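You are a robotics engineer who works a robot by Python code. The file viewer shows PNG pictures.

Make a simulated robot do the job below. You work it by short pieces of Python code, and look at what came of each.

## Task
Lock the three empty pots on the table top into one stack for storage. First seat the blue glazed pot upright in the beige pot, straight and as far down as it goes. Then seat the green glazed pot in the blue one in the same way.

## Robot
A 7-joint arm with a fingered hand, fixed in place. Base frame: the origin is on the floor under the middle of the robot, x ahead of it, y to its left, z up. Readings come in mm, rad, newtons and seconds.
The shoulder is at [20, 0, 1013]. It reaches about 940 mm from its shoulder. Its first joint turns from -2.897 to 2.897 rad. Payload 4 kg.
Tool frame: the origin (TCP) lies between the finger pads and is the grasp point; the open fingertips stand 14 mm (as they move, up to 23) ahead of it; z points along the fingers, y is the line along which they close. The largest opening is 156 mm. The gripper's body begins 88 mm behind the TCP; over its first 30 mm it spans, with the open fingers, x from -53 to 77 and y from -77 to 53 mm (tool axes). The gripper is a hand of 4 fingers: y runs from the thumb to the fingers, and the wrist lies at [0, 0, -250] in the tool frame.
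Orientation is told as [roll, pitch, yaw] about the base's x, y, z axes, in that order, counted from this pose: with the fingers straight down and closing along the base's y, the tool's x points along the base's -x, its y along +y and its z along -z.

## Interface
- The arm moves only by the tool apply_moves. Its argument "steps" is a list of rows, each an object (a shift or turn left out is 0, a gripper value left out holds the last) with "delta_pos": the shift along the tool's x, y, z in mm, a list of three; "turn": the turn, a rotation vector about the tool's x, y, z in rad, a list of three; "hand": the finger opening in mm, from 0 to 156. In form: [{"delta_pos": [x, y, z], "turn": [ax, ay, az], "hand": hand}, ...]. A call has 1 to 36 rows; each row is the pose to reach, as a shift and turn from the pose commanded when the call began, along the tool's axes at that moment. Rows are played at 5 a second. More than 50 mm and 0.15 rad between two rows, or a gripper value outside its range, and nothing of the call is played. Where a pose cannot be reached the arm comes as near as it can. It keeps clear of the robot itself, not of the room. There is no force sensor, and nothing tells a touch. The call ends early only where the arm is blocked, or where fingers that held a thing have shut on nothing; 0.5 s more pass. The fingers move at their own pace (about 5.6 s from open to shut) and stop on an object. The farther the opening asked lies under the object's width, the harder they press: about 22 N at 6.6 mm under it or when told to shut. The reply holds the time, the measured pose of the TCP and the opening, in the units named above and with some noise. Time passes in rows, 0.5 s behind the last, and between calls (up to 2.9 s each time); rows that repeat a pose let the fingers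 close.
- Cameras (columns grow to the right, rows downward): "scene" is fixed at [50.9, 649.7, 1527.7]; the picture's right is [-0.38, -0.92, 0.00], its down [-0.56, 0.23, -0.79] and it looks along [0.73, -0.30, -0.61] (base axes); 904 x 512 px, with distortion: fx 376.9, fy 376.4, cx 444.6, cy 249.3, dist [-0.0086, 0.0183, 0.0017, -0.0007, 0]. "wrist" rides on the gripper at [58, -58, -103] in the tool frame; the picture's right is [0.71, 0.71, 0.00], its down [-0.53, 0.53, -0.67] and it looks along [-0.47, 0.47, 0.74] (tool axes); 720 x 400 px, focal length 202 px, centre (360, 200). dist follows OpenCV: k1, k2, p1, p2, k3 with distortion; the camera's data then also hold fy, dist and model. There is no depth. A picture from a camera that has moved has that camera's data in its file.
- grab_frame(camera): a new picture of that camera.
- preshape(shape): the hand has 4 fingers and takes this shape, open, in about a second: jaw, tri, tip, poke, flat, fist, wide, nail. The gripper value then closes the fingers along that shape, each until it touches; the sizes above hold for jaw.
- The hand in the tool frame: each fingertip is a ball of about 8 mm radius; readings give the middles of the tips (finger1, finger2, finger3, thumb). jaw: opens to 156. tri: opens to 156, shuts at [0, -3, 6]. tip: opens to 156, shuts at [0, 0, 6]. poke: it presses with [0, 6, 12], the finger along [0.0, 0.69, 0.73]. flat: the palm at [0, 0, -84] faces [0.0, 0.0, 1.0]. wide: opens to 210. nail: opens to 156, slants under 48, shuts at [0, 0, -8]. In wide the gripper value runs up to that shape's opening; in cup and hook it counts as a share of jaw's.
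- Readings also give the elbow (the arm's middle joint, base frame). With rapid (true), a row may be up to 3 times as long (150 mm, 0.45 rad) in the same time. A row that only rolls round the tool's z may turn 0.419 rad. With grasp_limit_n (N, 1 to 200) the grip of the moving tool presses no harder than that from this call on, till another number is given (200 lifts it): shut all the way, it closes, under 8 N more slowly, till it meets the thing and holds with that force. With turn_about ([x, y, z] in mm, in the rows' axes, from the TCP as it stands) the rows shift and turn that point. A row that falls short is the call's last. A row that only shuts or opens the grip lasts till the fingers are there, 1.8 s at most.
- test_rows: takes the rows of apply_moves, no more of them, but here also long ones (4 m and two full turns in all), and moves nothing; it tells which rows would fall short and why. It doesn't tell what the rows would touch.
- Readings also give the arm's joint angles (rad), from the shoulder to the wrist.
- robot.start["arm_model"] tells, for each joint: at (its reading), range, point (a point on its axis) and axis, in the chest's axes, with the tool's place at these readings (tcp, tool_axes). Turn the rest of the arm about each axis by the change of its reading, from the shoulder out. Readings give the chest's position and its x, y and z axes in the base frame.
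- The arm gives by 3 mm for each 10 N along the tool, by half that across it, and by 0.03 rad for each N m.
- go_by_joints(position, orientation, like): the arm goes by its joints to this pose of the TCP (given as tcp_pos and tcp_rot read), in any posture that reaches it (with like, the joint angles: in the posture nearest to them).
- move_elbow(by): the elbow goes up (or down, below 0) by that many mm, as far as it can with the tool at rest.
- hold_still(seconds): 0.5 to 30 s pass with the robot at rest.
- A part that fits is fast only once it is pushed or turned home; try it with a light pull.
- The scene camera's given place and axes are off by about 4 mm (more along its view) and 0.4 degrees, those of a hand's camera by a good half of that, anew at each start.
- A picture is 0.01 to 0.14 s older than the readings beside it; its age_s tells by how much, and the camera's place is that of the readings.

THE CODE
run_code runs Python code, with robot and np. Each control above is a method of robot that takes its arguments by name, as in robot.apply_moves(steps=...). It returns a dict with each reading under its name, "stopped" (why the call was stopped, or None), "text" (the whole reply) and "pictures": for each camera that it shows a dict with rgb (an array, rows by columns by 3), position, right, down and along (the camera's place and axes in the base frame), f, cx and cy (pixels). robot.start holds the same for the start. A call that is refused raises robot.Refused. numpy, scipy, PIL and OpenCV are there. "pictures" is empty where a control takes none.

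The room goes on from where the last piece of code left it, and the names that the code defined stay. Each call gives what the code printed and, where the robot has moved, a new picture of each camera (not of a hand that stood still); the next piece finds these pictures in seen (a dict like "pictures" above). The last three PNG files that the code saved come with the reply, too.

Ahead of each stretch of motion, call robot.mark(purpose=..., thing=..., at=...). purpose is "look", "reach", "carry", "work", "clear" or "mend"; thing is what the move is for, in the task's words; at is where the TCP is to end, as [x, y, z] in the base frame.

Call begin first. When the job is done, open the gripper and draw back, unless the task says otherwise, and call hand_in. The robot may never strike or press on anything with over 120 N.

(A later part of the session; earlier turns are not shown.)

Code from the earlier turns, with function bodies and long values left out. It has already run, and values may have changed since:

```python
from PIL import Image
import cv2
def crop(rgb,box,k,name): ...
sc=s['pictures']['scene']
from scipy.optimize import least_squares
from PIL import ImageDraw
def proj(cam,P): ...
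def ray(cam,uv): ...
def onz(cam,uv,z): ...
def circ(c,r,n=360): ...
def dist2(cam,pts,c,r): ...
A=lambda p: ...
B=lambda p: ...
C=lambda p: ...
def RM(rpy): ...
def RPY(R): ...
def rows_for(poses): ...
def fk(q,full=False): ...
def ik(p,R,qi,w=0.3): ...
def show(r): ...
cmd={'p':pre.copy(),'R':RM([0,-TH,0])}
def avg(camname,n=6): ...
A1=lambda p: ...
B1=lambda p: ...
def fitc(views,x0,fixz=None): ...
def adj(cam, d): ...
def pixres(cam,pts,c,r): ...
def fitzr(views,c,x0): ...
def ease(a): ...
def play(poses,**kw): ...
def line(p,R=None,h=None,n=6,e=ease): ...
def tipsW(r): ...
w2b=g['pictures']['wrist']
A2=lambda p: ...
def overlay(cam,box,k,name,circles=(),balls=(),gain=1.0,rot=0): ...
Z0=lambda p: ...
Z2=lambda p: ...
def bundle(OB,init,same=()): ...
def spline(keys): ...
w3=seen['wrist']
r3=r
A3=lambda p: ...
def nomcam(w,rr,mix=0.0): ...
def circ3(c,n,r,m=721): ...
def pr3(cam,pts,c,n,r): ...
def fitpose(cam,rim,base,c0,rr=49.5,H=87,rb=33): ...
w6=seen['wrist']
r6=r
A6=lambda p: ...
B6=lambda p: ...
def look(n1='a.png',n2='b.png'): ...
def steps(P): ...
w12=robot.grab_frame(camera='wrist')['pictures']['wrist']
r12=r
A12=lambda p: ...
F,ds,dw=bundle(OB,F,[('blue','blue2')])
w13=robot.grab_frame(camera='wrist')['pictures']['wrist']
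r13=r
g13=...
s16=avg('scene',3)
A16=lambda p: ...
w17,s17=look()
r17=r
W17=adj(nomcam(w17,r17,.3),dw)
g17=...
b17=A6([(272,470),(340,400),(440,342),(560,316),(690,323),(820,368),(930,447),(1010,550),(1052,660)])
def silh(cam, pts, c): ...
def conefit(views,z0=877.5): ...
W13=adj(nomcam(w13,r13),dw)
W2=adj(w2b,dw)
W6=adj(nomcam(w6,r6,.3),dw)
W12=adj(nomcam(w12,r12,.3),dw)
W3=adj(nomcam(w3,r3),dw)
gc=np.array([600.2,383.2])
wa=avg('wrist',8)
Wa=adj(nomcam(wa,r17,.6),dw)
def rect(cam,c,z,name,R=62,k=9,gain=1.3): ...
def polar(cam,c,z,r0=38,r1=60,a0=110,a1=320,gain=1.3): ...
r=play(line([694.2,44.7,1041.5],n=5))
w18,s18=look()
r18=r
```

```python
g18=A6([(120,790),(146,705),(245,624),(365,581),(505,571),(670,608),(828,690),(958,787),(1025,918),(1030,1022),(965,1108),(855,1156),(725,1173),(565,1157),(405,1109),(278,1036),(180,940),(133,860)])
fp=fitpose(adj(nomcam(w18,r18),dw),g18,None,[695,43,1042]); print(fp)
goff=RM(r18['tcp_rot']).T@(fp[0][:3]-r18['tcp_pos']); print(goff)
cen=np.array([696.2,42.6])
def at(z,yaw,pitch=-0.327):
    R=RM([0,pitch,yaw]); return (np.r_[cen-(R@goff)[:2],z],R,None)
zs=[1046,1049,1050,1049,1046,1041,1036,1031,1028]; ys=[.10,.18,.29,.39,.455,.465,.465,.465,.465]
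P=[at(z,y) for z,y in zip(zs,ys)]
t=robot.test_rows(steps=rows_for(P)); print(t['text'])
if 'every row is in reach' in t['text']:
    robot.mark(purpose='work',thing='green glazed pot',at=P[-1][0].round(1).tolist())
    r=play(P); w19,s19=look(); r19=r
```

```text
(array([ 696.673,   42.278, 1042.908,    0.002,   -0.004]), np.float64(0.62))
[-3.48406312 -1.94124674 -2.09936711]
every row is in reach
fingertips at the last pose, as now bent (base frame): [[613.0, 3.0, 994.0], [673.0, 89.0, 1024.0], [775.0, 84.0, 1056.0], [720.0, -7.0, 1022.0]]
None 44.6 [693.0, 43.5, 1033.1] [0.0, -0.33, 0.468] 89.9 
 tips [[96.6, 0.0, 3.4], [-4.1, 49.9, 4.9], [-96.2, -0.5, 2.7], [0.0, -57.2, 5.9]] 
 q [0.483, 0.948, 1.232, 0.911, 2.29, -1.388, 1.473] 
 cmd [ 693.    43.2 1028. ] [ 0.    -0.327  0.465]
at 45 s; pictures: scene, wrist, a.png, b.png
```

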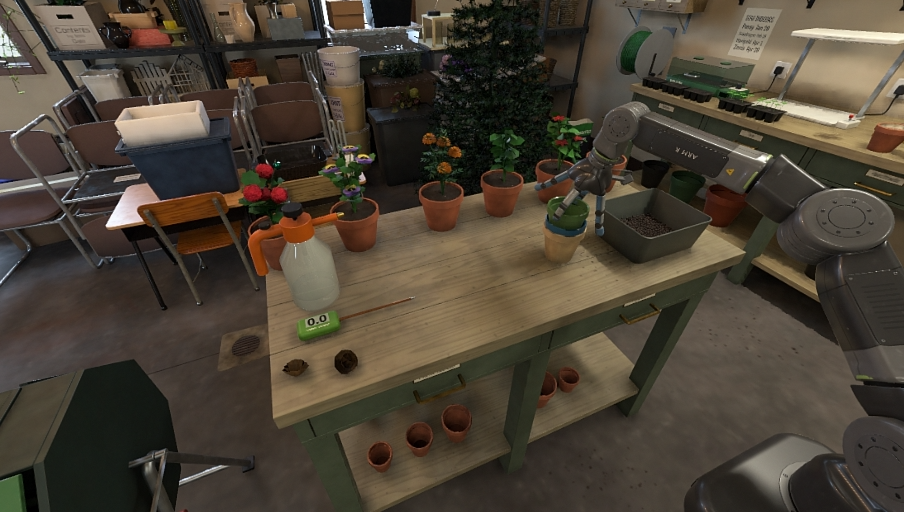

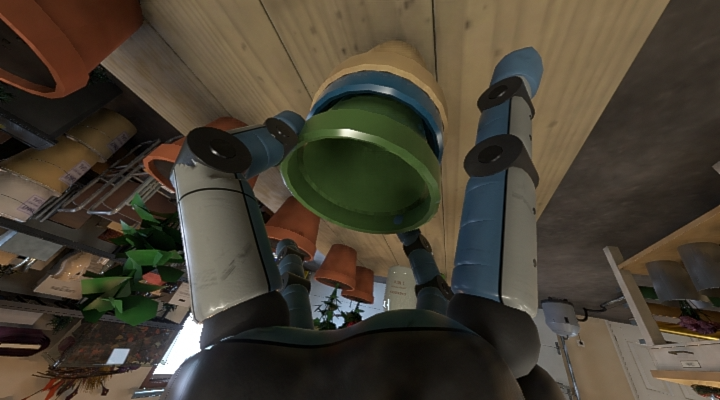

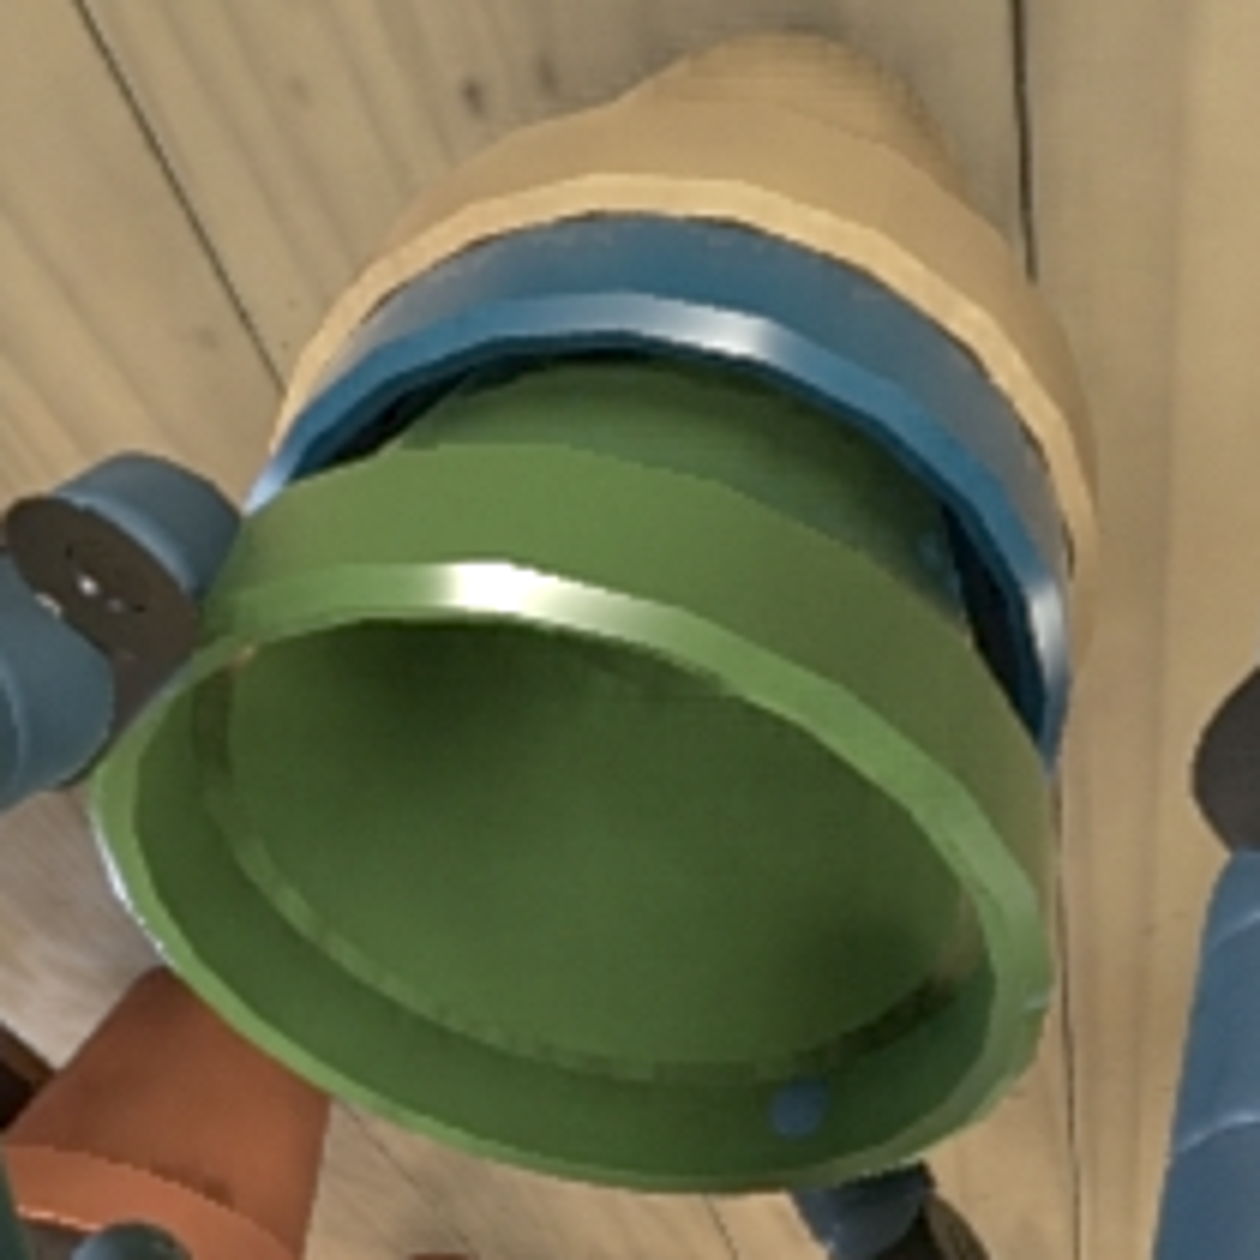

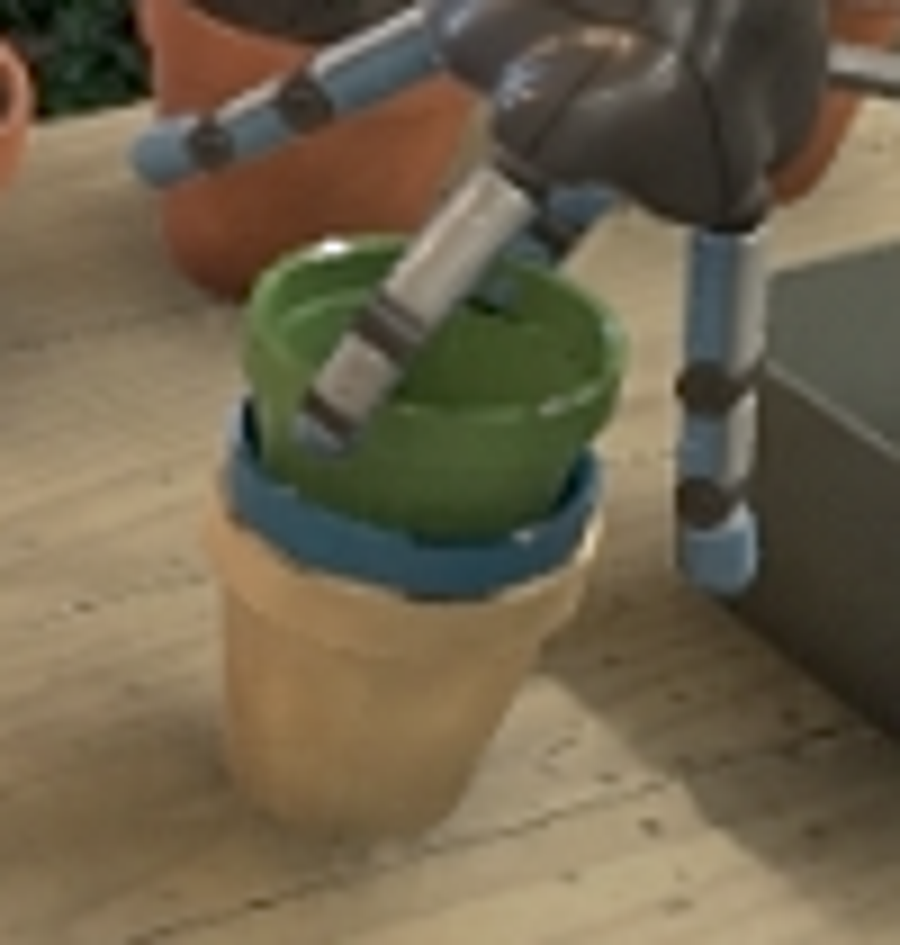

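```python
wb=avg('wrist',8); Wb=adj(nomcam(wb,r19,.6),dw)
g19=A6([(112,800),(140,715),(238,637),(360,598),(497,590),(660,627),(820,710),(945,808),(1012,930),(1018,1035),(958,1120),(850,1167),(720,1184),(560,1167),(400,1119),(272,1046),(174,950),(126,870)])
print('green',fitpose(Wb,g19,None,[695,43,1035]))
k=dict(a0=130,a1=340)
Image.fromarray(np.vstack([polar(Wb,[696.5,43],1036.5,**k),polar(Wb,[695.6,42.4],995,**k),polar(Wa,[695.6,42.4],995,**k),polar(Wb,[695.3,42.1],980,**k)])).save('a.png')
sb=avg('scene',6)
ims=[np.asarray(Image.fromarray(np.asarray(x['rgb']).astype(np.uint8)).crop((535,188,595,268)).resize((540,720),Image.LANCZOS)) for x in (s16,s17,sb)]
Image.fromarray((255*(np.hstack(ims)/255.)**0.7).astype(np.uint8)).save('b.png')
```

```text
green (array([ 695.802,   43.895, 1037.385,    0.004,   -0.008]), np.float64(0.57))
at 45 s; pictures: a.png, b.png
```

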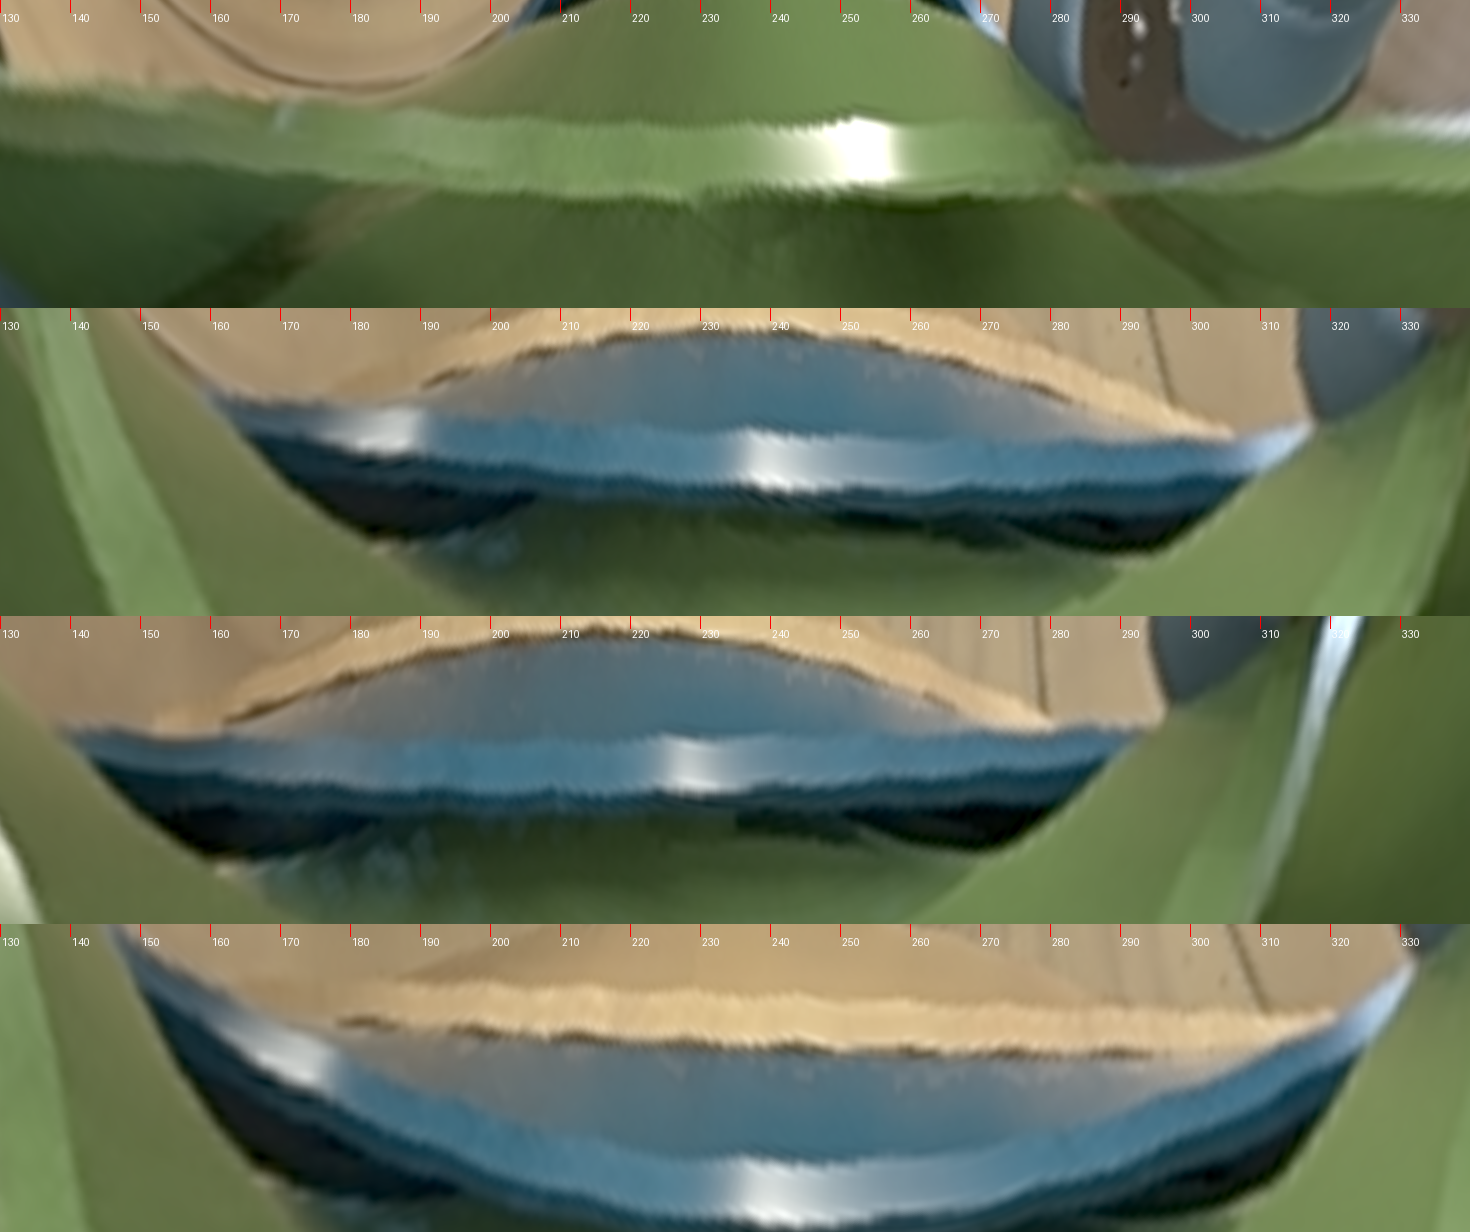

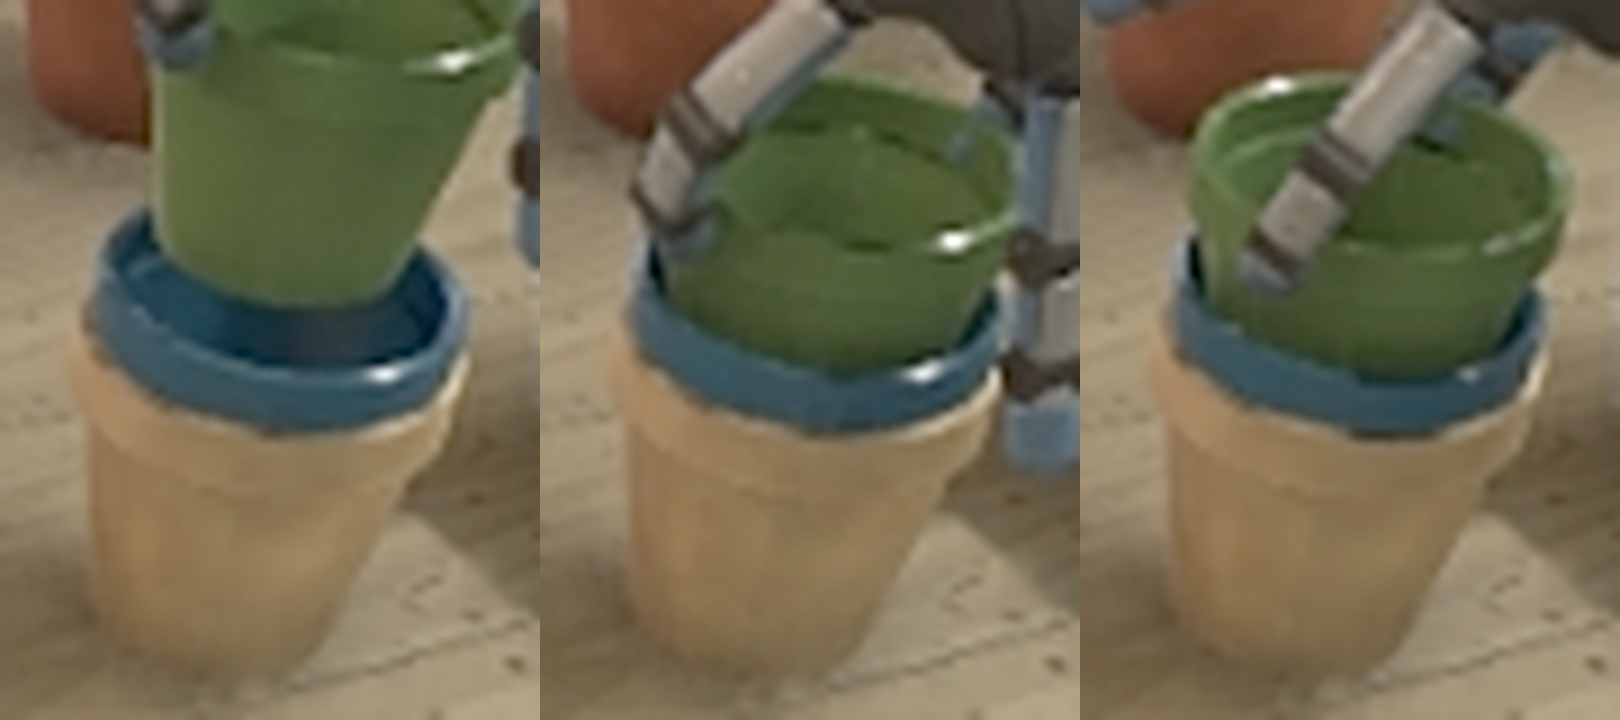

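```python
R=cmd['R']; x,y=cmd['p'][:2]
robot.mark(purpose='work',thing='green glazed pot',at=[float(x),float(y),1024])
r=play([([x,y,1024],R,None)])
z=r['tcp_pos'][2]
if z>1029:
    robot.mark(purpose='clear',thing='green glazed pot',at=[570,-5,1120])
    P=[([x,y,1029],R,86),([x,y,z+0.5],R,94),([x,y,z+1],R,104),([x,y,z+1],R,122)]
    r=play(P)
    if r['grip_width']>115:
        P=spline([(3,[x-4,y-2,1068],[0,-0.327,0.455],135),(6,[650,25,1100],[0,-0.33,0.36],148),(11,[570,-5,1120],[0,-0.33,0.2],156)])
        r=play(P); r20=r
        w20=avg('wrist',4); s20=avg('scene',4)
        overlay(s20,(525,180,615,275),10,'a.png',gain=1.1)
        overlay(w20,(280,70,440,230),7,'b.png',gain=1.2)
        d=np.abs(s20['rgb']*sc['rgb'].mean()/s20['rgb'].mean()-sc['rgb']).max(2)
        Image.fromarray(np.clip(d*4,0,255).astype(np.uint8)).save('c.png')
```

```text
None 45.1 [693.2, 43.3, 1031.5] [-0.001, -0.333, 0.465] 89.7 
 tips [[96.6, 0.0, 3.4], [-4.1, 49.9, 4.9], [-96.2, -0.5, 2.7], [-0.4, -56.0, 5.3]] 
 q [0.485, 0.948, 1.232, 0.915, 2.288, -1.382, 1.473] 
 cmd [ 693.    43.2 1024. ] [ 0.    -0.327  0.465]
None 47.8 [693.1, 43.5, 1031.8] [0.001, -0.327, 0.466] 122.4 
 tips [[113.9, 0.4, -9.9], [-0.6, 67.9, 6.7], [-110.4, -0.2, -7.8], [0.6, -68.9, 5.3]] 
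 q [0.476, 0.949, 1.229, 0.899, 2.288, -1.395, 1.47] 
 cmd [ 693.    43.2 1032.5] [ 0.    -0.327  0.465]
None 50.5 [570.0, -5.2, 1120.4] [0.001, -0.333, 0.202] 154.4 
 tips [[112.7, 0.4, -9.6], [0.2, 85.8, 6.5], [-113.8, 0.0, -10.5], [-0.1, -85.9, 5.5]] 
 q [1.002, 0.564, 1.454, 1.37, 2.525, -1.349, 1.735] 
 cmd [ 570.   -5. 1120.] [ 0.   -0.33  0.2 ]
at 51 s; pictures: scene, wrist, a.png, b.png, c.png
```

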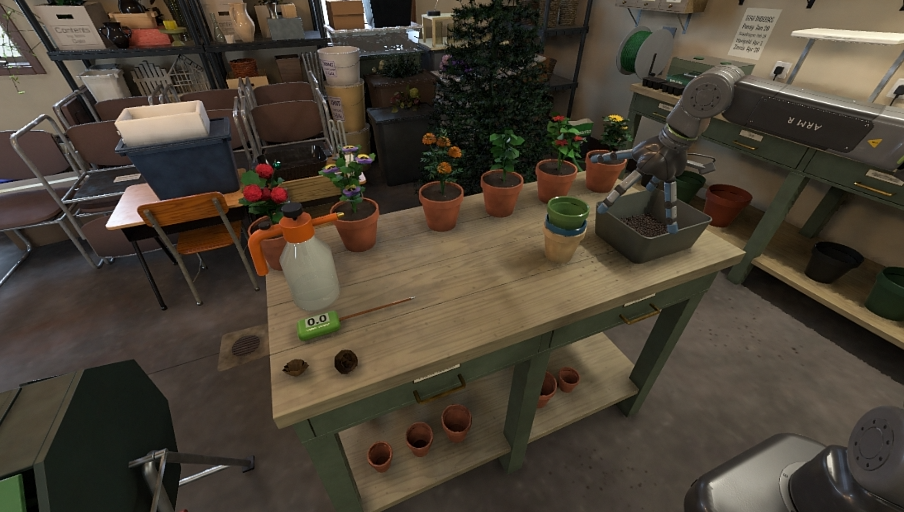

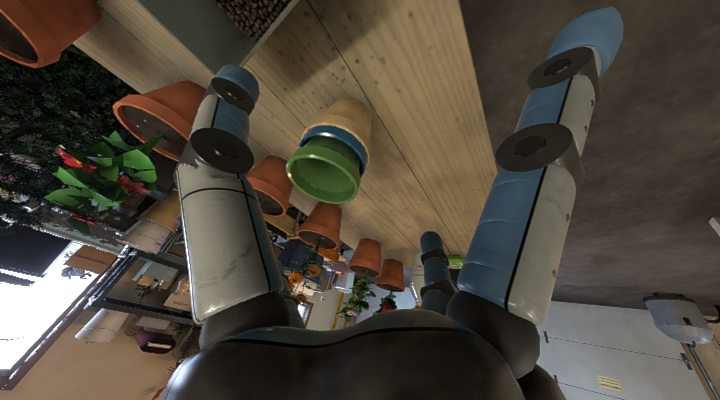

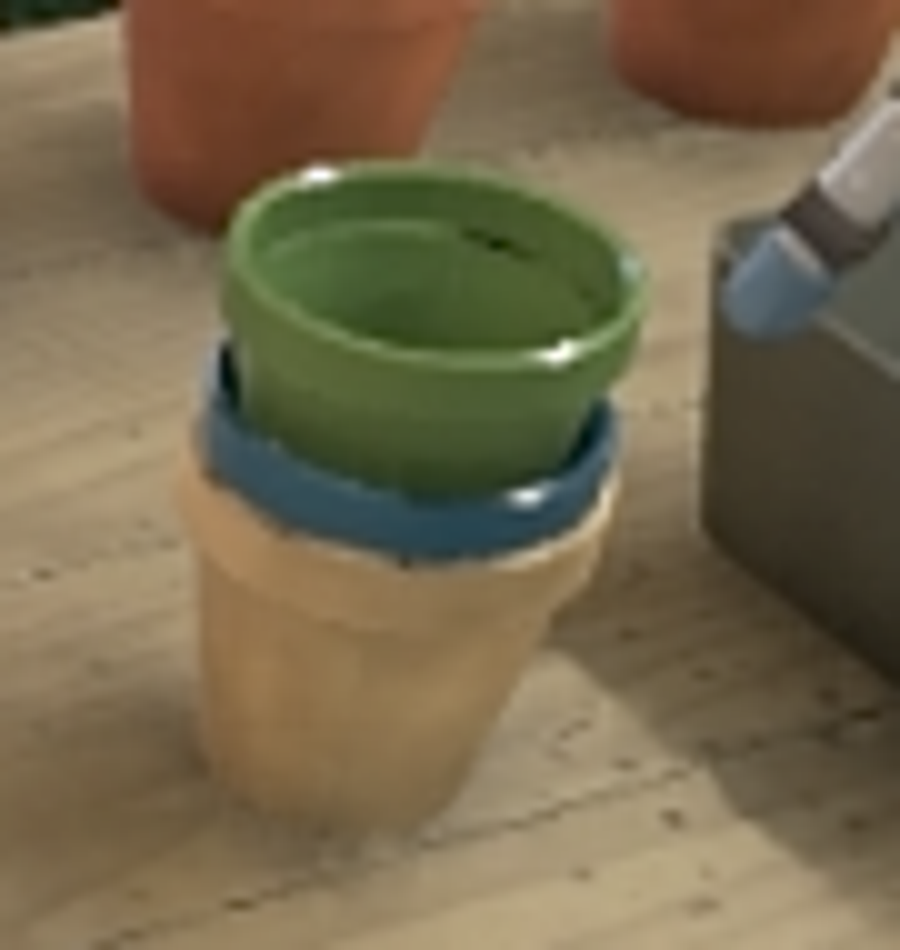

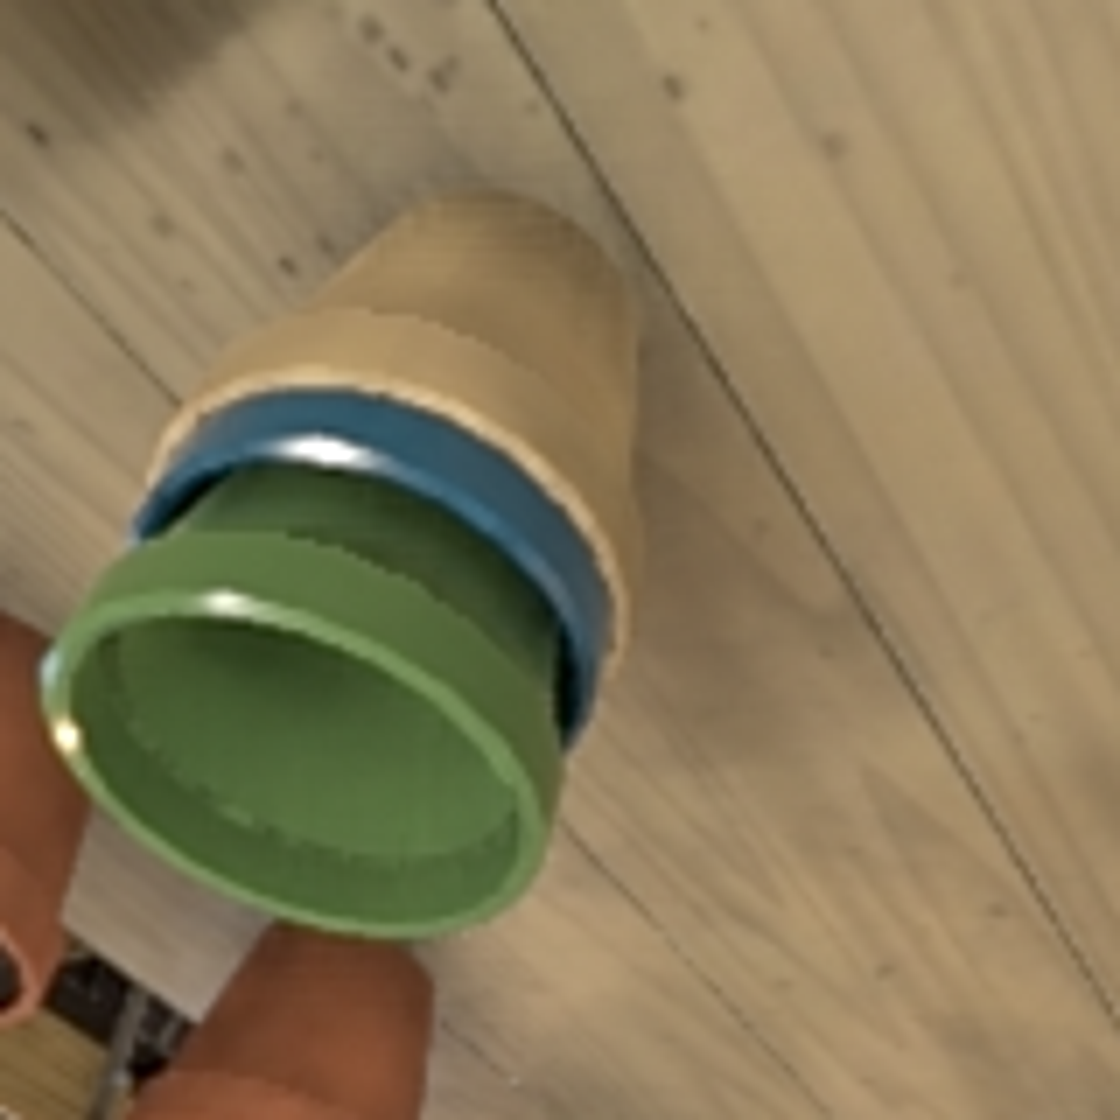

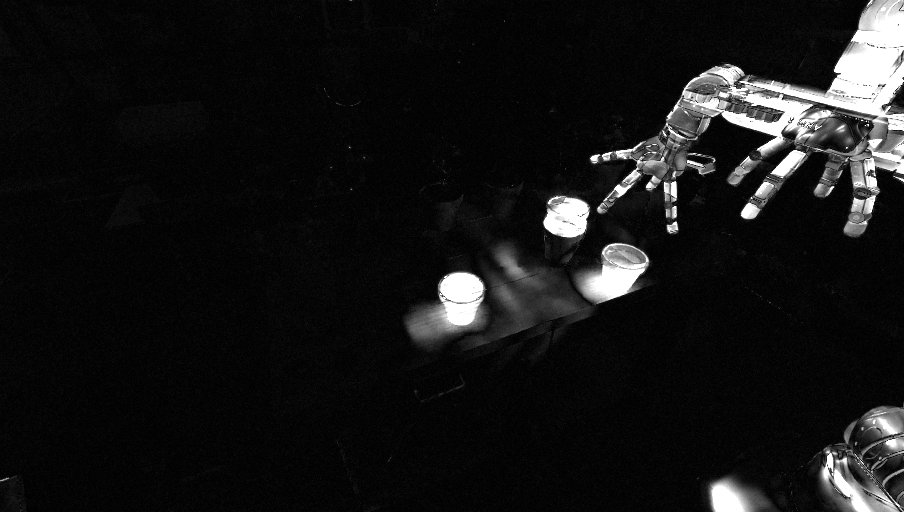

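```python
W20=adj(nomcam(w20,r20,.5),dw); S20=adj(s20,ds)
gw=np.array([(56,690),(85,635),(150,606),(230,603),(340,637),(440,695),(510,770),(530,840),(490,905),(400,931),(290,913),(180,858),(100,785)])/7+[280,70]
gs=np.array([(236,250),(262,200),(320,176),(420,168),(530,196),(610,245),(634,295),(560,351),(460,360),(350,340),(265,295)])/10+[525,180]
def res(p):
    n=np.array([p[3],p[4],1.]); return np.r_[pr3(W20,gw,p[:3],n,49.2),pr3(S20,gs,p[:3],n,49.2)]
z=least_squares(res,[695,43,1037,0,0],x_scale=[1,1,1,.01,.01]); print(z.x.round(3),'tilt deg',np.degrees(np.hypot(*z.x[3:])).round(1))
cs=[[695.5,42.5,1037,49.2],[695.5,42.5,996.5,49.4],[695.5,42.5,980.4,52.3],[695.5,42.5,877,33.9]]
overlay(W20,(275,85,385,215),8,'a.png',circles=cs,gain=1.2,rot=180)
```

```text
[ 695.609   42.069 1038.073    0.022   -0.005] tilt deg 1.3
at 51 s; pictures: a.png
```

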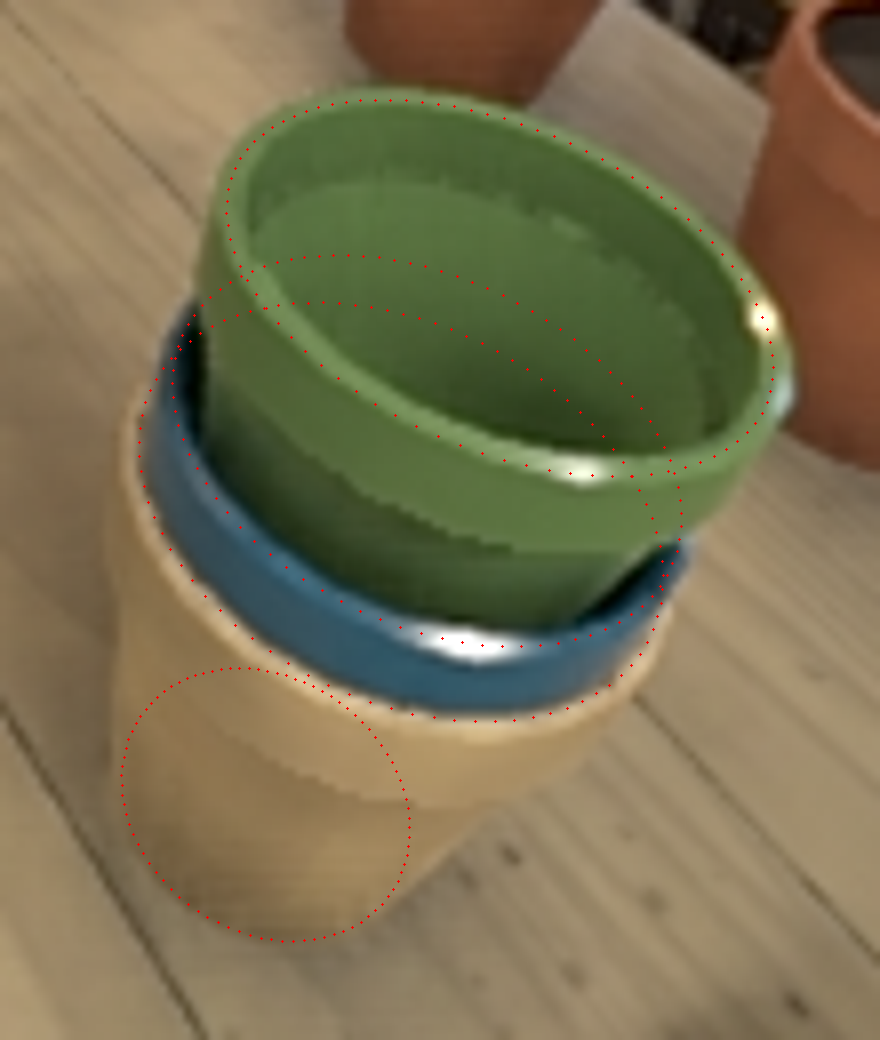

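Request:
hand_in()

```text
Handed in.
```

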